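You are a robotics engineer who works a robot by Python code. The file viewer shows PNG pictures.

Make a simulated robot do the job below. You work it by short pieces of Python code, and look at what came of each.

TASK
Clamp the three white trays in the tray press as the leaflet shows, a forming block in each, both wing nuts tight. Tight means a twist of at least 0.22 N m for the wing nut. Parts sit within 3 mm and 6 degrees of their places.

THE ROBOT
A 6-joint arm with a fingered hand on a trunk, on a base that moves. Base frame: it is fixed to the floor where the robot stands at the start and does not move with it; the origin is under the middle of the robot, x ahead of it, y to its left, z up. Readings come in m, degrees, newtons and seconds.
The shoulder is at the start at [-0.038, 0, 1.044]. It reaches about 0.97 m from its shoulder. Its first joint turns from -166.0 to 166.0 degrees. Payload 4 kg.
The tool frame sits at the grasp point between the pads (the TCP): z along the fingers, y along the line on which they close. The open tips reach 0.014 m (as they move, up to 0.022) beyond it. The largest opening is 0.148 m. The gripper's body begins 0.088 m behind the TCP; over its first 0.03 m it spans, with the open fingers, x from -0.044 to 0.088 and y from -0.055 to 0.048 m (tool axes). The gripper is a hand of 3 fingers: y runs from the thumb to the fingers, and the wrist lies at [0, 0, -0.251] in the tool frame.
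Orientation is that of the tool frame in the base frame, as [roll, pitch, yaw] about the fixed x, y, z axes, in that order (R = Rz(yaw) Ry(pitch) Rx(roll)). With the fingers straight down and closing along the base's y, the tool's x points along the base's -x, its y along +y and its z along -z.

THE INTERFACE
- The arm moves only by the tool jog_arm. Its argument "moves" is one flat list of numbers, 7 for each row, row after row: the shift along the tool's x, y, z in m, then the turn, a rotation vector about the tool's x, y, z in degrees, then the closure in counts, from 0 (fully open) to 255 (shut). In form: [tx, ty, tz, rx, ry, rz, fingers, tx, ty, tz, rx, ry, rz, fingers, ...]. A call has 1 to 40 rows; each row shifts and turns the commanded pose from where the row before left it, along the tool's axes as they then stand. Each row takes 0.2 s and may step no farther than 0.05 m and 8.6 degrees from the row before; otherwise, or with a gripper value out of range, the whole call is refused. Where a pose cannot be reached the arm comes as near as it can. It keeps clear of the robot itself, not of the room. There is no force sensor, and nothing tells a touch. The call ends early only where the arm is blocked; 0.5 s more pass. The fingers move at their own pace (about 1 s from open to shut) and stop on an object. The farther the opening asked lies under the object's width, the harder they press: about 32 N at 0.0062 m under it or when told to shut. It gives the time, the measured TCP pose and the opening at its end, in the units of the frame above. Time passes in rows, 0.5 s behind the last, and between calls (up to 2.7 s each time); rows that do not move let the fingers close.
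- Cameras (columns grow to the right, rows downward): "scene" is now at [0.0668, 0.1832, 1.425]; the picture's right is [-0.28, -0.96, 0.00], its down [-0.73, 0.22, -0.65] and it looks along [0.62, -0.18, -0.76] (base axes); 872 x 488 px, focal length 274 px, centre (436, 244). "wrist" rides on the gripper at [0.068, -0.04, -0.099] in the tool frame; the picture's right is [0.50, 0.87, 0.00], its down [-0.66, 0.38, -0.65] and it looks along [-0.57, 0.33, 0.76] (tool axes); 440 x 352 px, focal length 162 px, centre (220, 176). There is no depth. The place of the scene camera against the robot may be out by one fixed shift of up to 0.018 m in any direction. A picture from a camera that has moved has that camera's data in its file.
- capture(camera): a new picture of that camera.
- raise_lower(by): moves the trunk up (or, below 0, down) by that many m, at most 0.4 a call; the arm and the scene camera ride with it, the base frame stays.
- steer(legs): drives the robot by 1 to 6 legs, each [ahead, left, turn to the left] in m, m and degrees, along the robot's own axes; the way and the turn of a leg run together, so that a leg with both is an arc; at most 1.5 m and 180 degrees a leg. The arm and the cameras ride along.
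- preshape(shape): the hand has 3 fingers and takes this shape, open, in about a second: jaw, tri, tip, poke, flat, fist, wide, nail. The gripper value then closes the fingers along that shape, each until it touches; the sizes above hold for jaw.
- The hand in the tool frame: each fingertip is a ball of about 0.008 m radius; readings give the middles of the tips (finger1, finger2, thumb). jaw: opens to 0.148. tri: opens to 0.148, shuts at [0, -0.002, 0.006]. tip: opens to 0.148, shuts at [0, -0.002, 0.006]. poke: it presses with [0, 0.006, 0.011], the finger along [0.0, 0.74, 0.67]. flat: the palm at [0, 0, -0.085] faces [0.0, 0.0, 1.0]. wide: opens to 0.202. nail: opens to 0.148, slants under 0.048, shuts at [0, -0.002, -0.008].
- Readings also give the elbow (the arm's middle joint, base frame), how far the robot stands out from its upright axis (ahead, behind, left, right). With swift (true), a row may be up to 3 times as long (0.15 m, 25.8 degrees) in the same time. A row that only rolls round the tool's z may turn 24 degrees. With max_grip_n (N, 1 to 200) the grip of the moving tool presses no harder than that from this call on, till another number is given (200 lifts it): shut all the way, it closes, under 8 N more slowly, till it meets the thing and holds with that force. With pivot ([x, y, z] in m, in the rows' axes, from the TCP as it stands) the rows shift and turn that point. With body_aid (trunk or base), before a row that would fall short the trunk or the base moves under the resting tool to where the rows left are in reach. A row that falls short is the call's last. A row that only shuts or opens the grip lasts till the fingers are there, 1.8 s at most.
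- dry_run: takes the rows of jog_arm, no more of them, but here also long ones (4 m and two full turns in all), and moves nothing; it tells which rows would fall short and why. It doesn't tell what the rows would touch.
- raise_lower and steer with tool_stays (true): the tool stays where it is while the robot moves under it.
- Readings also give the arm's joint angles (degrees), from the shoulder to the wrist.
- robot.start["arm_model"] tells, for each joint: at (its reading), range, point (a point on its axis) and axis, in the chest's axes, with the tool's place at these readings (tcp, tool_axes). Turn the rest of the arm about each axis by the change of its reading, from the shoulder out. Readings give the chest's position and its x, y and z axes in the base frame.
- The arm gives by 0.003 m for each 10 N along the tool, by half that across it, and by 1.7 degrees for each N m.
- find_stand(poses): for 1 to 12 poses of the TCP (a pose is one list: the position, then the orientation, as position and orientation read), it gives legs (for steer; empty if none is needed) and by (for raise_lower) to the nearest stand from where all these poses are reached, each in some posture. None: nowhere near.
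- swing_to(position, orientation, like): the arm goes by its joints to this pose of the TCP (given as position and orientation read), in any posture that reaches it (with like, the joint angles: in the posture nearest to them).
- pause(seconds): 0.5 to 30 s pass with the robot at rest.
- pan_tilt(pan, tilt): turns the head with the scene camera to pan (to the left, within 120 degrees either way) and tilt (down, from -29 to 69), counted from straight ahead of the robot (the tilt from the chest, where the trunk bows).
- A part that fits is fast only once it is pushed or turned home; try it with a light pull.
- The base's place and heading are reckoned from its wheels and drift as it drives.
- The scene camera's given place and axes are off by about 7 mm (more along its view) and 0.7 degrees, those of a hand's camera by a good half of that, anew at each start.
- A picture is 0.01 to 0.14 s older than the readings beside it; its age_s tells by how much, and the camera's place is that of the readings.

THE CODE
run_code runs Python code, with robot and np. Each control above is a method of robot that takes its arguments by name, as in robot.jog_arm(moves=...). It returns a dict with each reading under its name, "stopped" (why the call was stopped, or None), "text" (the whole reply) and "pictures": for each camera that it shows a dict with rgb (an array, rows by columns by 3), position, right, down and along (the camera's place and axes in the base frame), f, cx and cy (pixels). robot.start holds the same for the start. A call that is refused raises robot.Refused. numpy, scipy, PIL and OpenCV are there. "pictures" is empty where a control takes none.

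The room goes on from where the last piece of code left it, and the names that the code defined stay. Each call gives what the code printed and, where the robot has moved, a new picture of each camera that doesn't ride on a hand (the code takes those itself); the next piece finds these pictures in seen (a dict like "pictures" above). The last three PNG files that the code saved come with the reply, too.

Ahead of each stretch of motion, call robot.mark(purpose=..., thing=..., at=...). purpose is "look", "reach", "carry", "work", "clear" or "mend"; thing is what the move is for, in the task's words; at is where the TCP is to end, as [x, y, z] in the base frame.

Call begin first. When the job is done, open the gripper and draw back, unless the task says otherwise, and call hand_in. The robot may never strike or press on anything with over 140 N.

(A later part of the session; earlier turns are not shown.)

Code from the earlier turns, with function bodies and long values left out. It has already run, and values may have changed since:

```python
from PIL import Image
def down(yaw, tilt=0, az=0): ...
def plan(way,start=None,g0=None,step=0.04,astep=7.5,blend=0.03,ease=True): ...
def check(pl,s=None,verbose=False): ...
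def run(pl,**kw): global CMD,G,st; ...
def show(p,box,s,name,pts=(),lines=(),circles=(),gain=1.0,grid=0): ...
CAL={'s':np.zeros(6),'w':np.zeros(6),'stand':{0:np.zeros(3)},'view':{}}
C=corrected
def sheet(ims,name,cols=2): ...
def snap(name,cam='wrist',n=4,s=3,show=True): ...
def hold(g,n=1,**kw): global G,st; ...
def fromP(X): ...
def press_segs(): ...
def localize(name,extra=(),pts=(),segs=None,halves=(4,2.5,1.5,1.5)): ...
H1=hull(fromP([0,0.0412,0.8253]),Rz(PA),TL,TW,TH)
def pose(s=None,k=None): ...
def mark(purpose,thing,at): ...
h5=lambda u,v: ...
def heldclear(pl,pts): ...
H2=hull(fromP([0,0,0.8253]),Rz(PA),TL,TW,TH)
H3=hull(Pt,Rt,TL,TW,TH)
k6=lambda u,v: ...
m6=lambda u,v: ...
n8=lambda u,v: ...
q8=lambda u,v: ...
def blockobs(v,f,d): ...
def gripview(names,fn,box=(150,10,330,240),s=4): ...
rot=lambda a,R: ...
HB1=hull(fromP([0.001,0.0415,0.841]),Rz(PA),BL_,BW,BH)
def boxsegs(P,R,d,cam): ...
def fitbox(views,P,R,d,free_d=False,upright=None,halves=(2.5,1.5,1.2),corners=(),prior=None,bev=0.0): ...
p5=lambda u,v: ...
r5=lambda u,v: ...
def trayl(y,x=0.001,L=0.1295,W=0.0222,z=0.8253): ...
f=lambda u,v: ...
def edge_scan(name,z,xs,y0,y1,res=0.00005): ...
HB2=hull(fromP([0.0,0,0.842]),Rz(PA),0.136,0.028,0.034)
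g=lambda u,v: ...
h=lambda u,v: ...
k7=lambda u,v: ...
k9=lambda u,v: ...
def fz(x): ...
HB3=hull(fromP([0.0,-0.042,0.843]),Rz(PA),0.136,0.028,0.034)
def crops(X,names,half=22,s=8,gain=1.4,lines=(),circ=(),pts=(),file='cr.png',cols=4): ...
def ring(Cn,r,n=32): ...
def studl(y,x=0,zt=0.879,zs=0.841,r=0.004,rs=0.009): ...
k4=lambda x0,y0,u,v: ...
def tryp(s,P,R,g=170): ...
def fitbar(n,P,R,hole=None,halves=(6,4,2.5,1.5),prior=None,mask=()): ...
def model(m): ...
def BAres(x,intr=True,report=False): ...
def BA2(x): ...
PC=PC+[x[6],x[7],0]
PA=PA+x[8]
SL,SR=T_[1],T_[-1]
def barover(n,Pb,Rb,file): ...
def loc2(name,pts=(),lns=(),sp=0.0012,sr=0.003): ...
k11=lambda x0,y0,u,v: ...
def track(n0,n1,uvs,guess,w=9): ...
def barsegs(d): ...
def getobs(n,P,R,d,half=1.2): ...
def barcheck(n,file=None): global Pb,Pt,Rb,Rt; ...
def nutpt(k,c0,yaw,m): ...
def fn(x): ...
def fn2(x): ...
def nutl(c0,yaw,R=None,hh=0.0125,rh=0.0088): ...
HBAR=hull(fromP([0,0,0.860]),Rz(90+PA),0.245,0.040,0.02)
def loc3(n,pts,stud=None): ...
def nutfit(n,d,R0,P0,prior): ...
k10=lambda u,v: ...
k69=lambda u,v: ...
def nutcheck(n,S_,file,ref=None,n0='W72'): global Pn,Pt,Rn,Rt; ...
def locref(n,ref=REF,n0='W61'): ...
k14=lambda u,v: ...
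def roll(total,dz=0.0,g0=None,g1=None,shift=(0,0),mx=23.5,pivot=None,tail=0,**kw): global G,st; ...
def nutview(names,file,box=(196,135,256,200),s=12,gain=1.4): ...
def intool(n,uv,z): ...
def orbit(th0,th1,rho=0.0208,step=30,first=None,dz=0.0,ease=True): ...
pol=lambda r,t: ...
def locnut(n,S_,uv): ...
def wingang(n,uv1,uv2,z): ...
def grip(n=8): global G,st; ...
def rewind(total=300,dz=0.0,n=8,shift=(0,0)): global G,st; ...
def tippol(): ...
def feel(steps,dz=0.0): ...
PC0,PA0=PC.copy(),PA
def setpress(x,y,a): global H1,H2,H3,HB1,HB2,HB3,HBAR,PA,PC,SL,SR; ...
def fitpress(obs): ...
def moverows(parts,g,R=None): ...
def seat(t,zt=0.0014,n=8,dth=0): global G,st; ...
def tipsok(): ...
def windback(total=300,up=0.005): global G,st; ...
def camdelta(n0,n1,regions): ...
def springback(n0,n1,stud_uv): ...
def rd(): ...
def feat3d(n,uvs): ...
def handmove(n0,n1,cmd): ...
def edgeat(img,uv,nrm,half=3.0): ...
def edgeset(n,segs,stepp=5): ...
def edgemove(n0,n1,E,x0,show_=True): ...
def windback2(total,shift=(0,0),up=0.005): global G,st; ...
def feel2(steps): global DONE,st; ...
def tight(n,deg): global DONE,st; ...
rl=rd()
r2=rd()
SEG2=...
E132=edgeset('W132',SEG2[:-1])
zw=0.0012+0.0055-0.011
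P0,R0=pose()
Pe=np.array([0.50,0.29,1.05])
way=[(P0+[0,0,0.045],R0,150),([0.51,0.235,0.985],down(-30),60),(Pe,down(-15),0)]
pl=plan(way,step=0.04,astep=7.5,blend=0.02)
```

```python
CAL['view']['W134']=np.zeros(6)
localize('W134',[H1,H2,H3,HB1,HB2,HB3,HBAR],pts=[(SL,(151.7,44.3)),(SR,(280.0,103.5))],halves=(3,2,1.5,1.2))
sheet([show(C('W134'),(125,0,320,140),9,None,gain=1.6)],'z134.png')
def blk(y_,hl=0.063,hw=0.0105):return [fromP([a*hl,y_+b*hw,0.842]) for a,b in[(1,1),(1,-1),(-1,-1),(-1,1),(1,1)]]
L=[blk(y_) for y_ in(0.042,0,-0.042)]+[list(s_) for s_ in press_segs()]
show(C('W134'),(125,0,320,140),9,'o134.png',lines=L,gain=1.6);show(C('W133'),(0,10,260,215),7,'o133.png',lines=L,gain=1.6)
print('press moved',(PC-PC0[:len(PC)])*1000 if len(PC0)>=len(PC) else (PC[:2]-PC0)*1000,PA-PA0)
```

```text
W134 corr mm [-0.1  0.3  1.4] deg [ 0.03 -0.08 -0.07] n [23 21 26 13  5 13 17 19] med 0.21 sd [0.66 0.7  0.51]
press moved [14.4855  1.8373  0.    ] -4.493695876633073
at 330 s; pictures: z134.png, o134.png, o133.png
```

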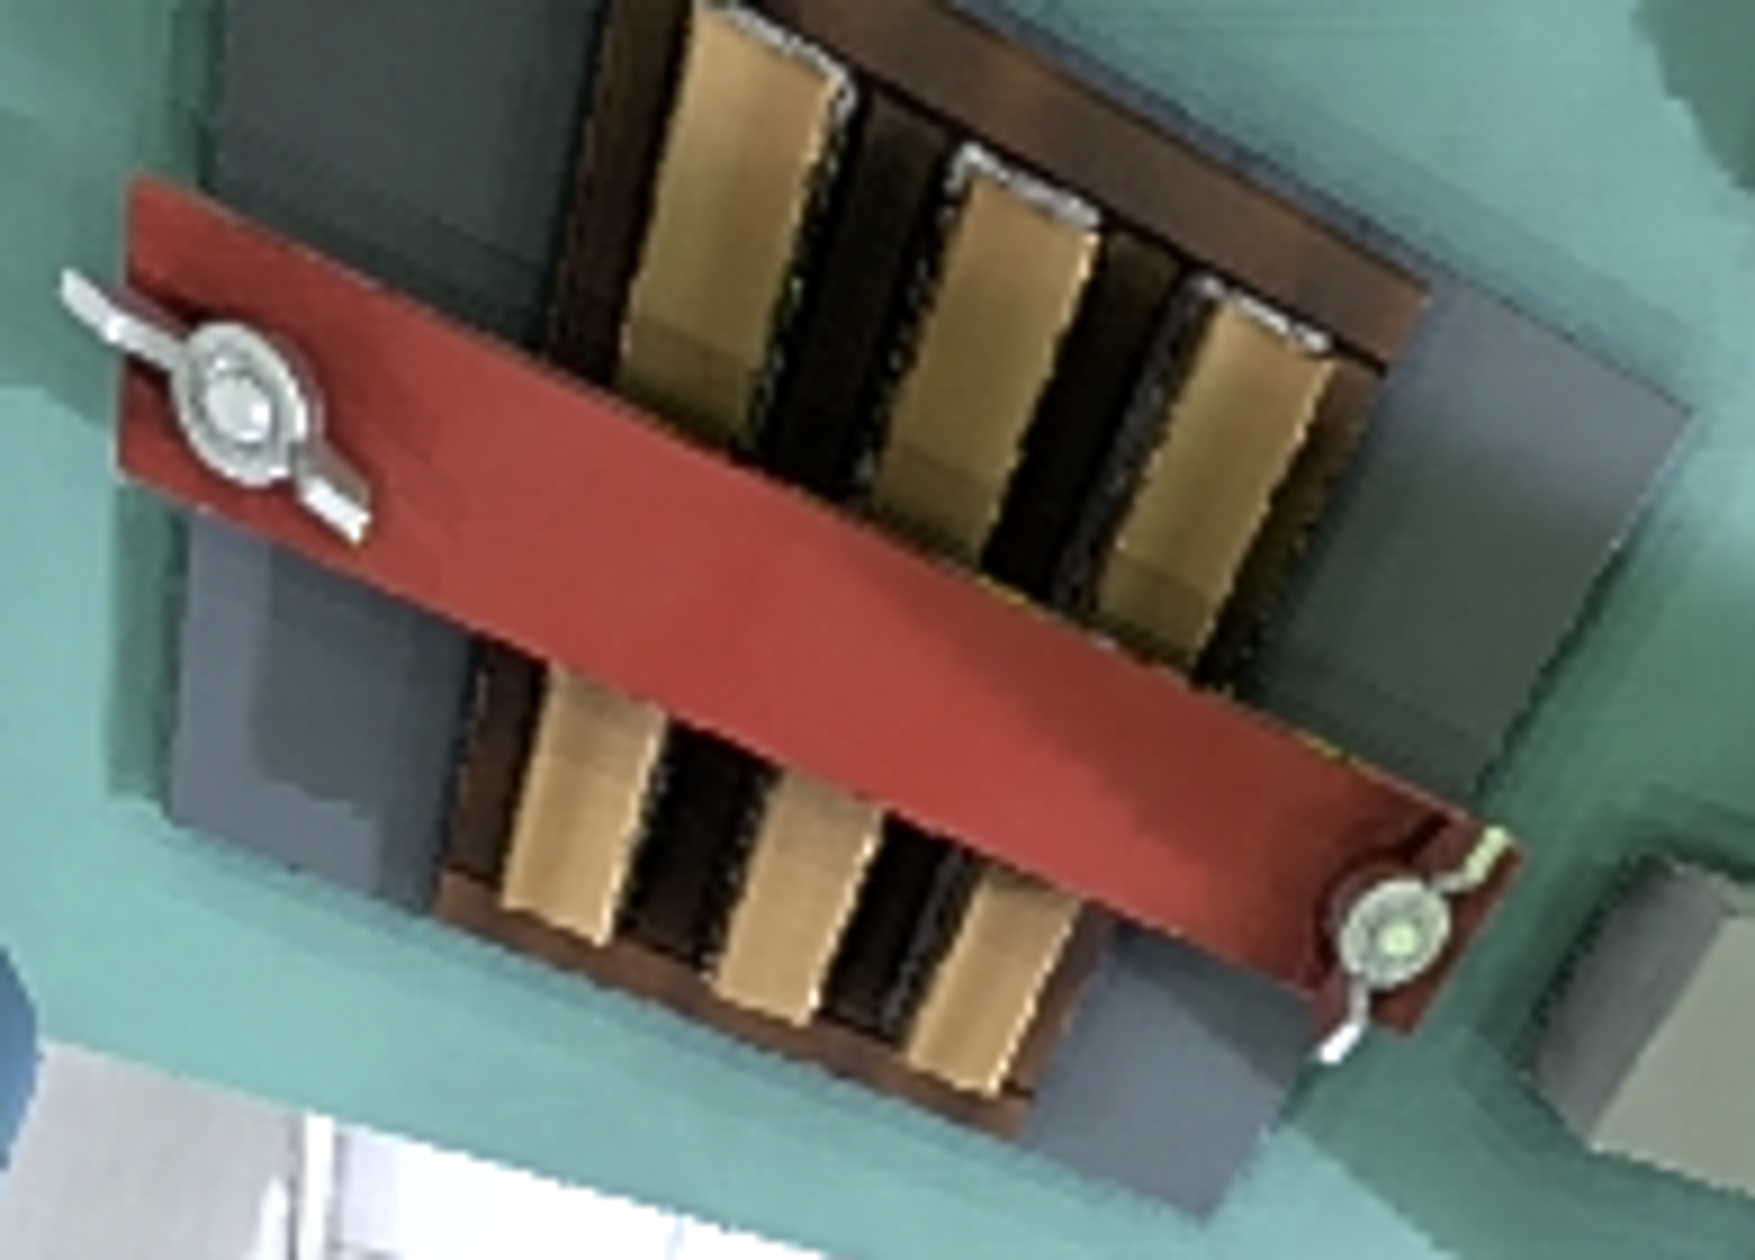

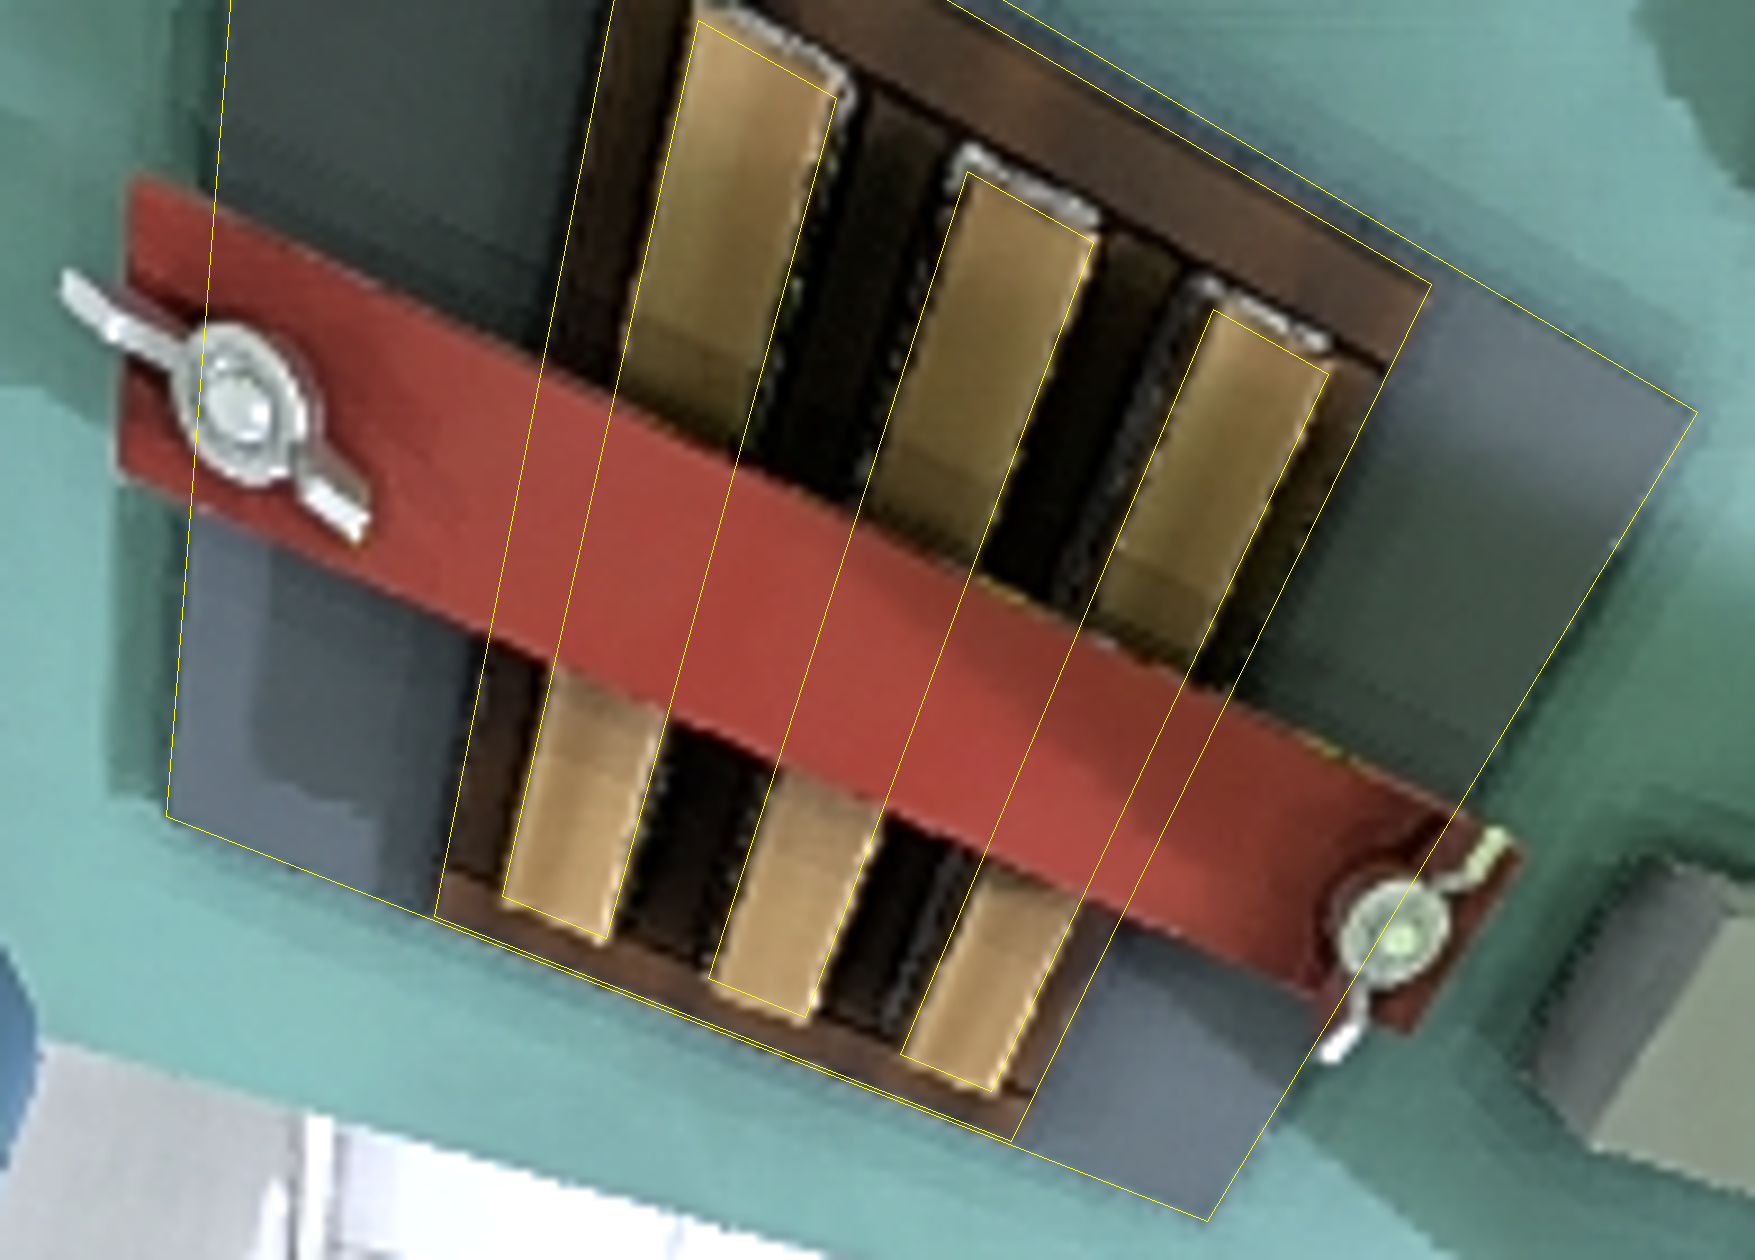

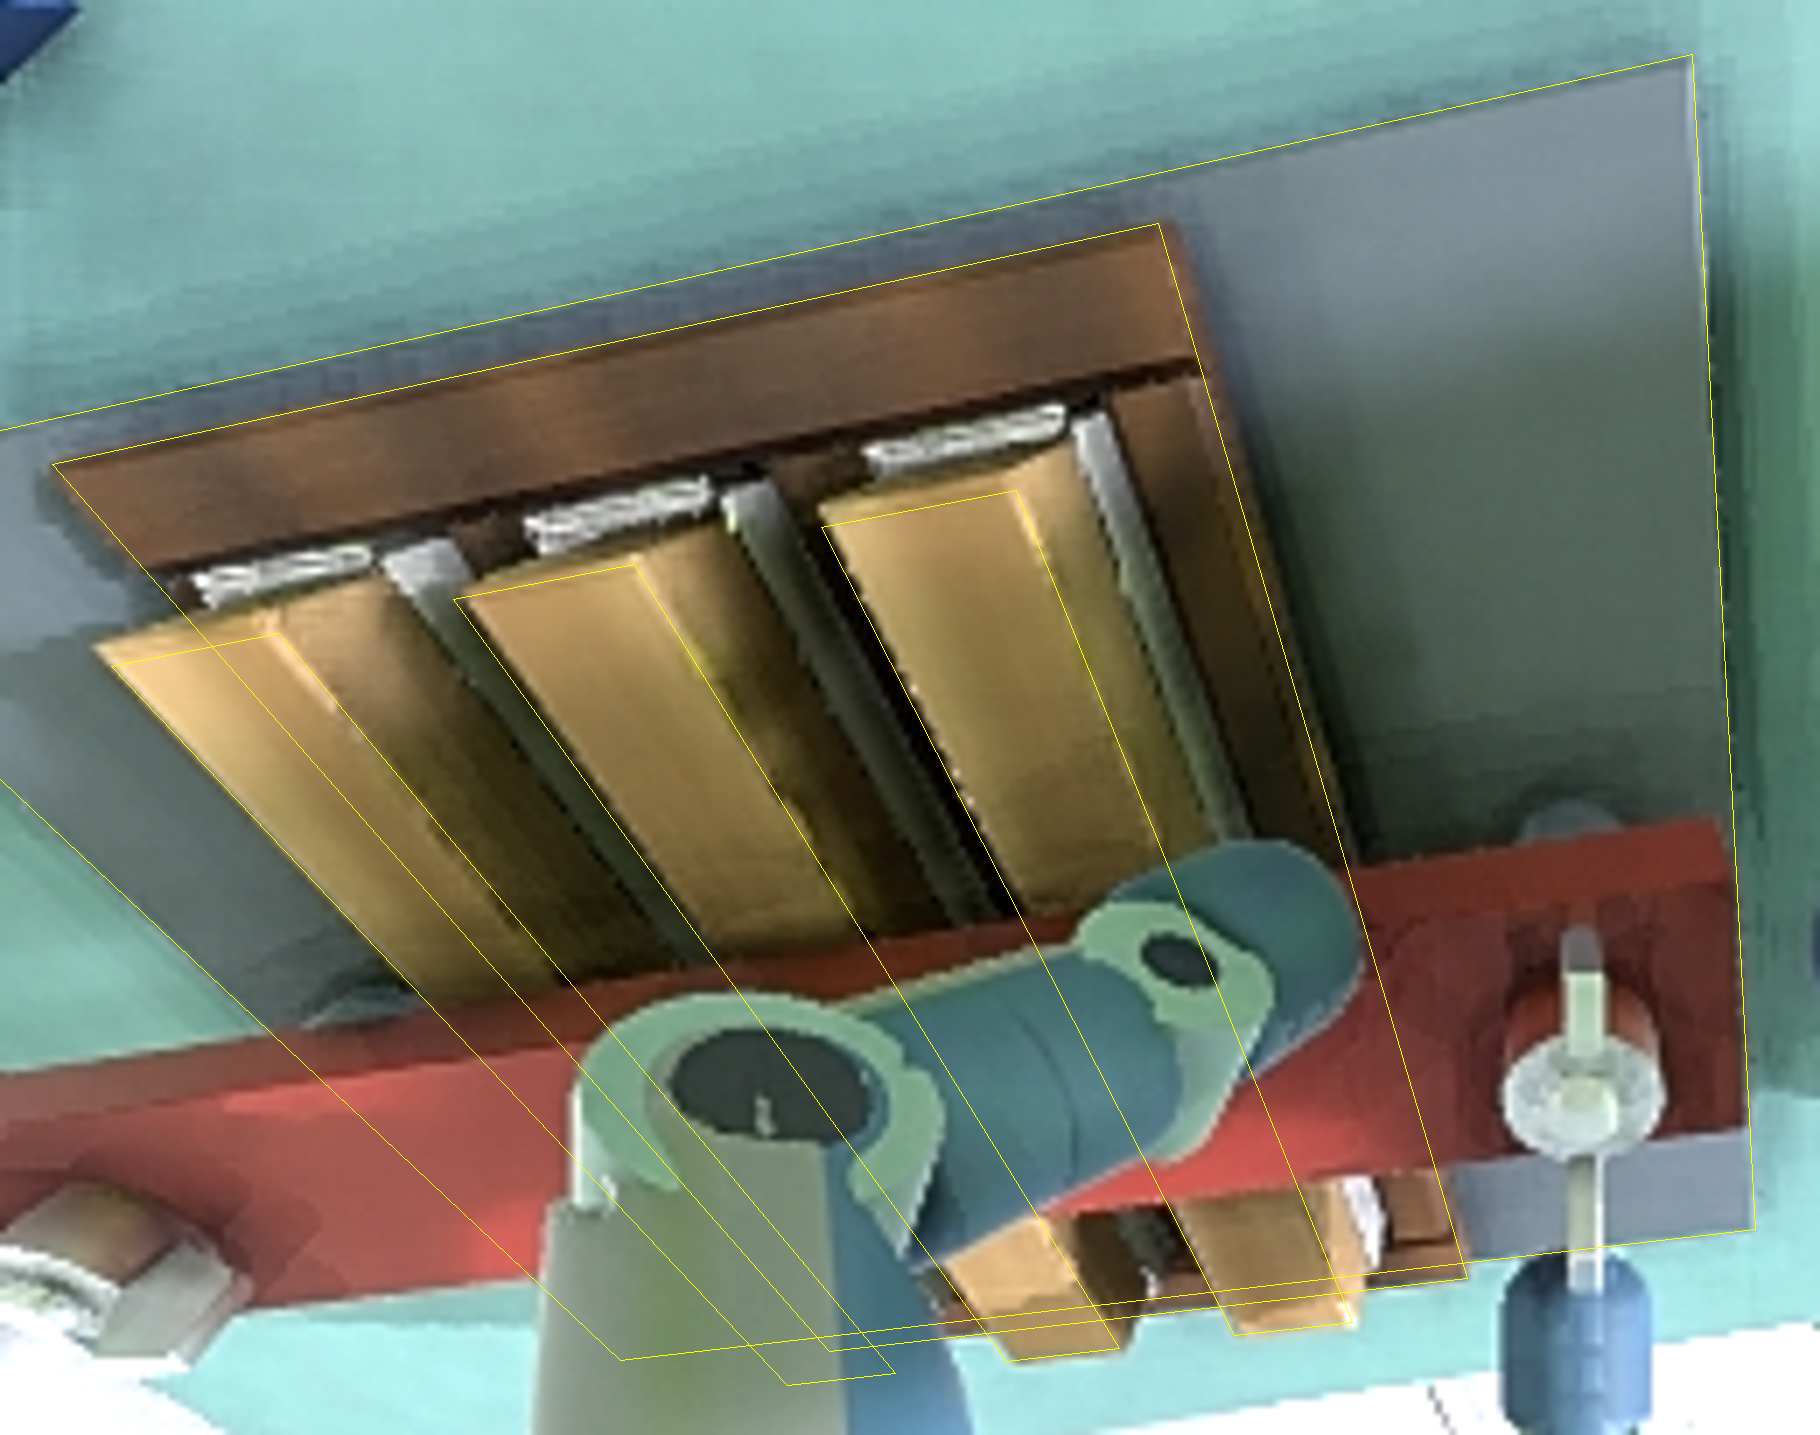

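Request:
hand_in()

```text
Handed in.
```

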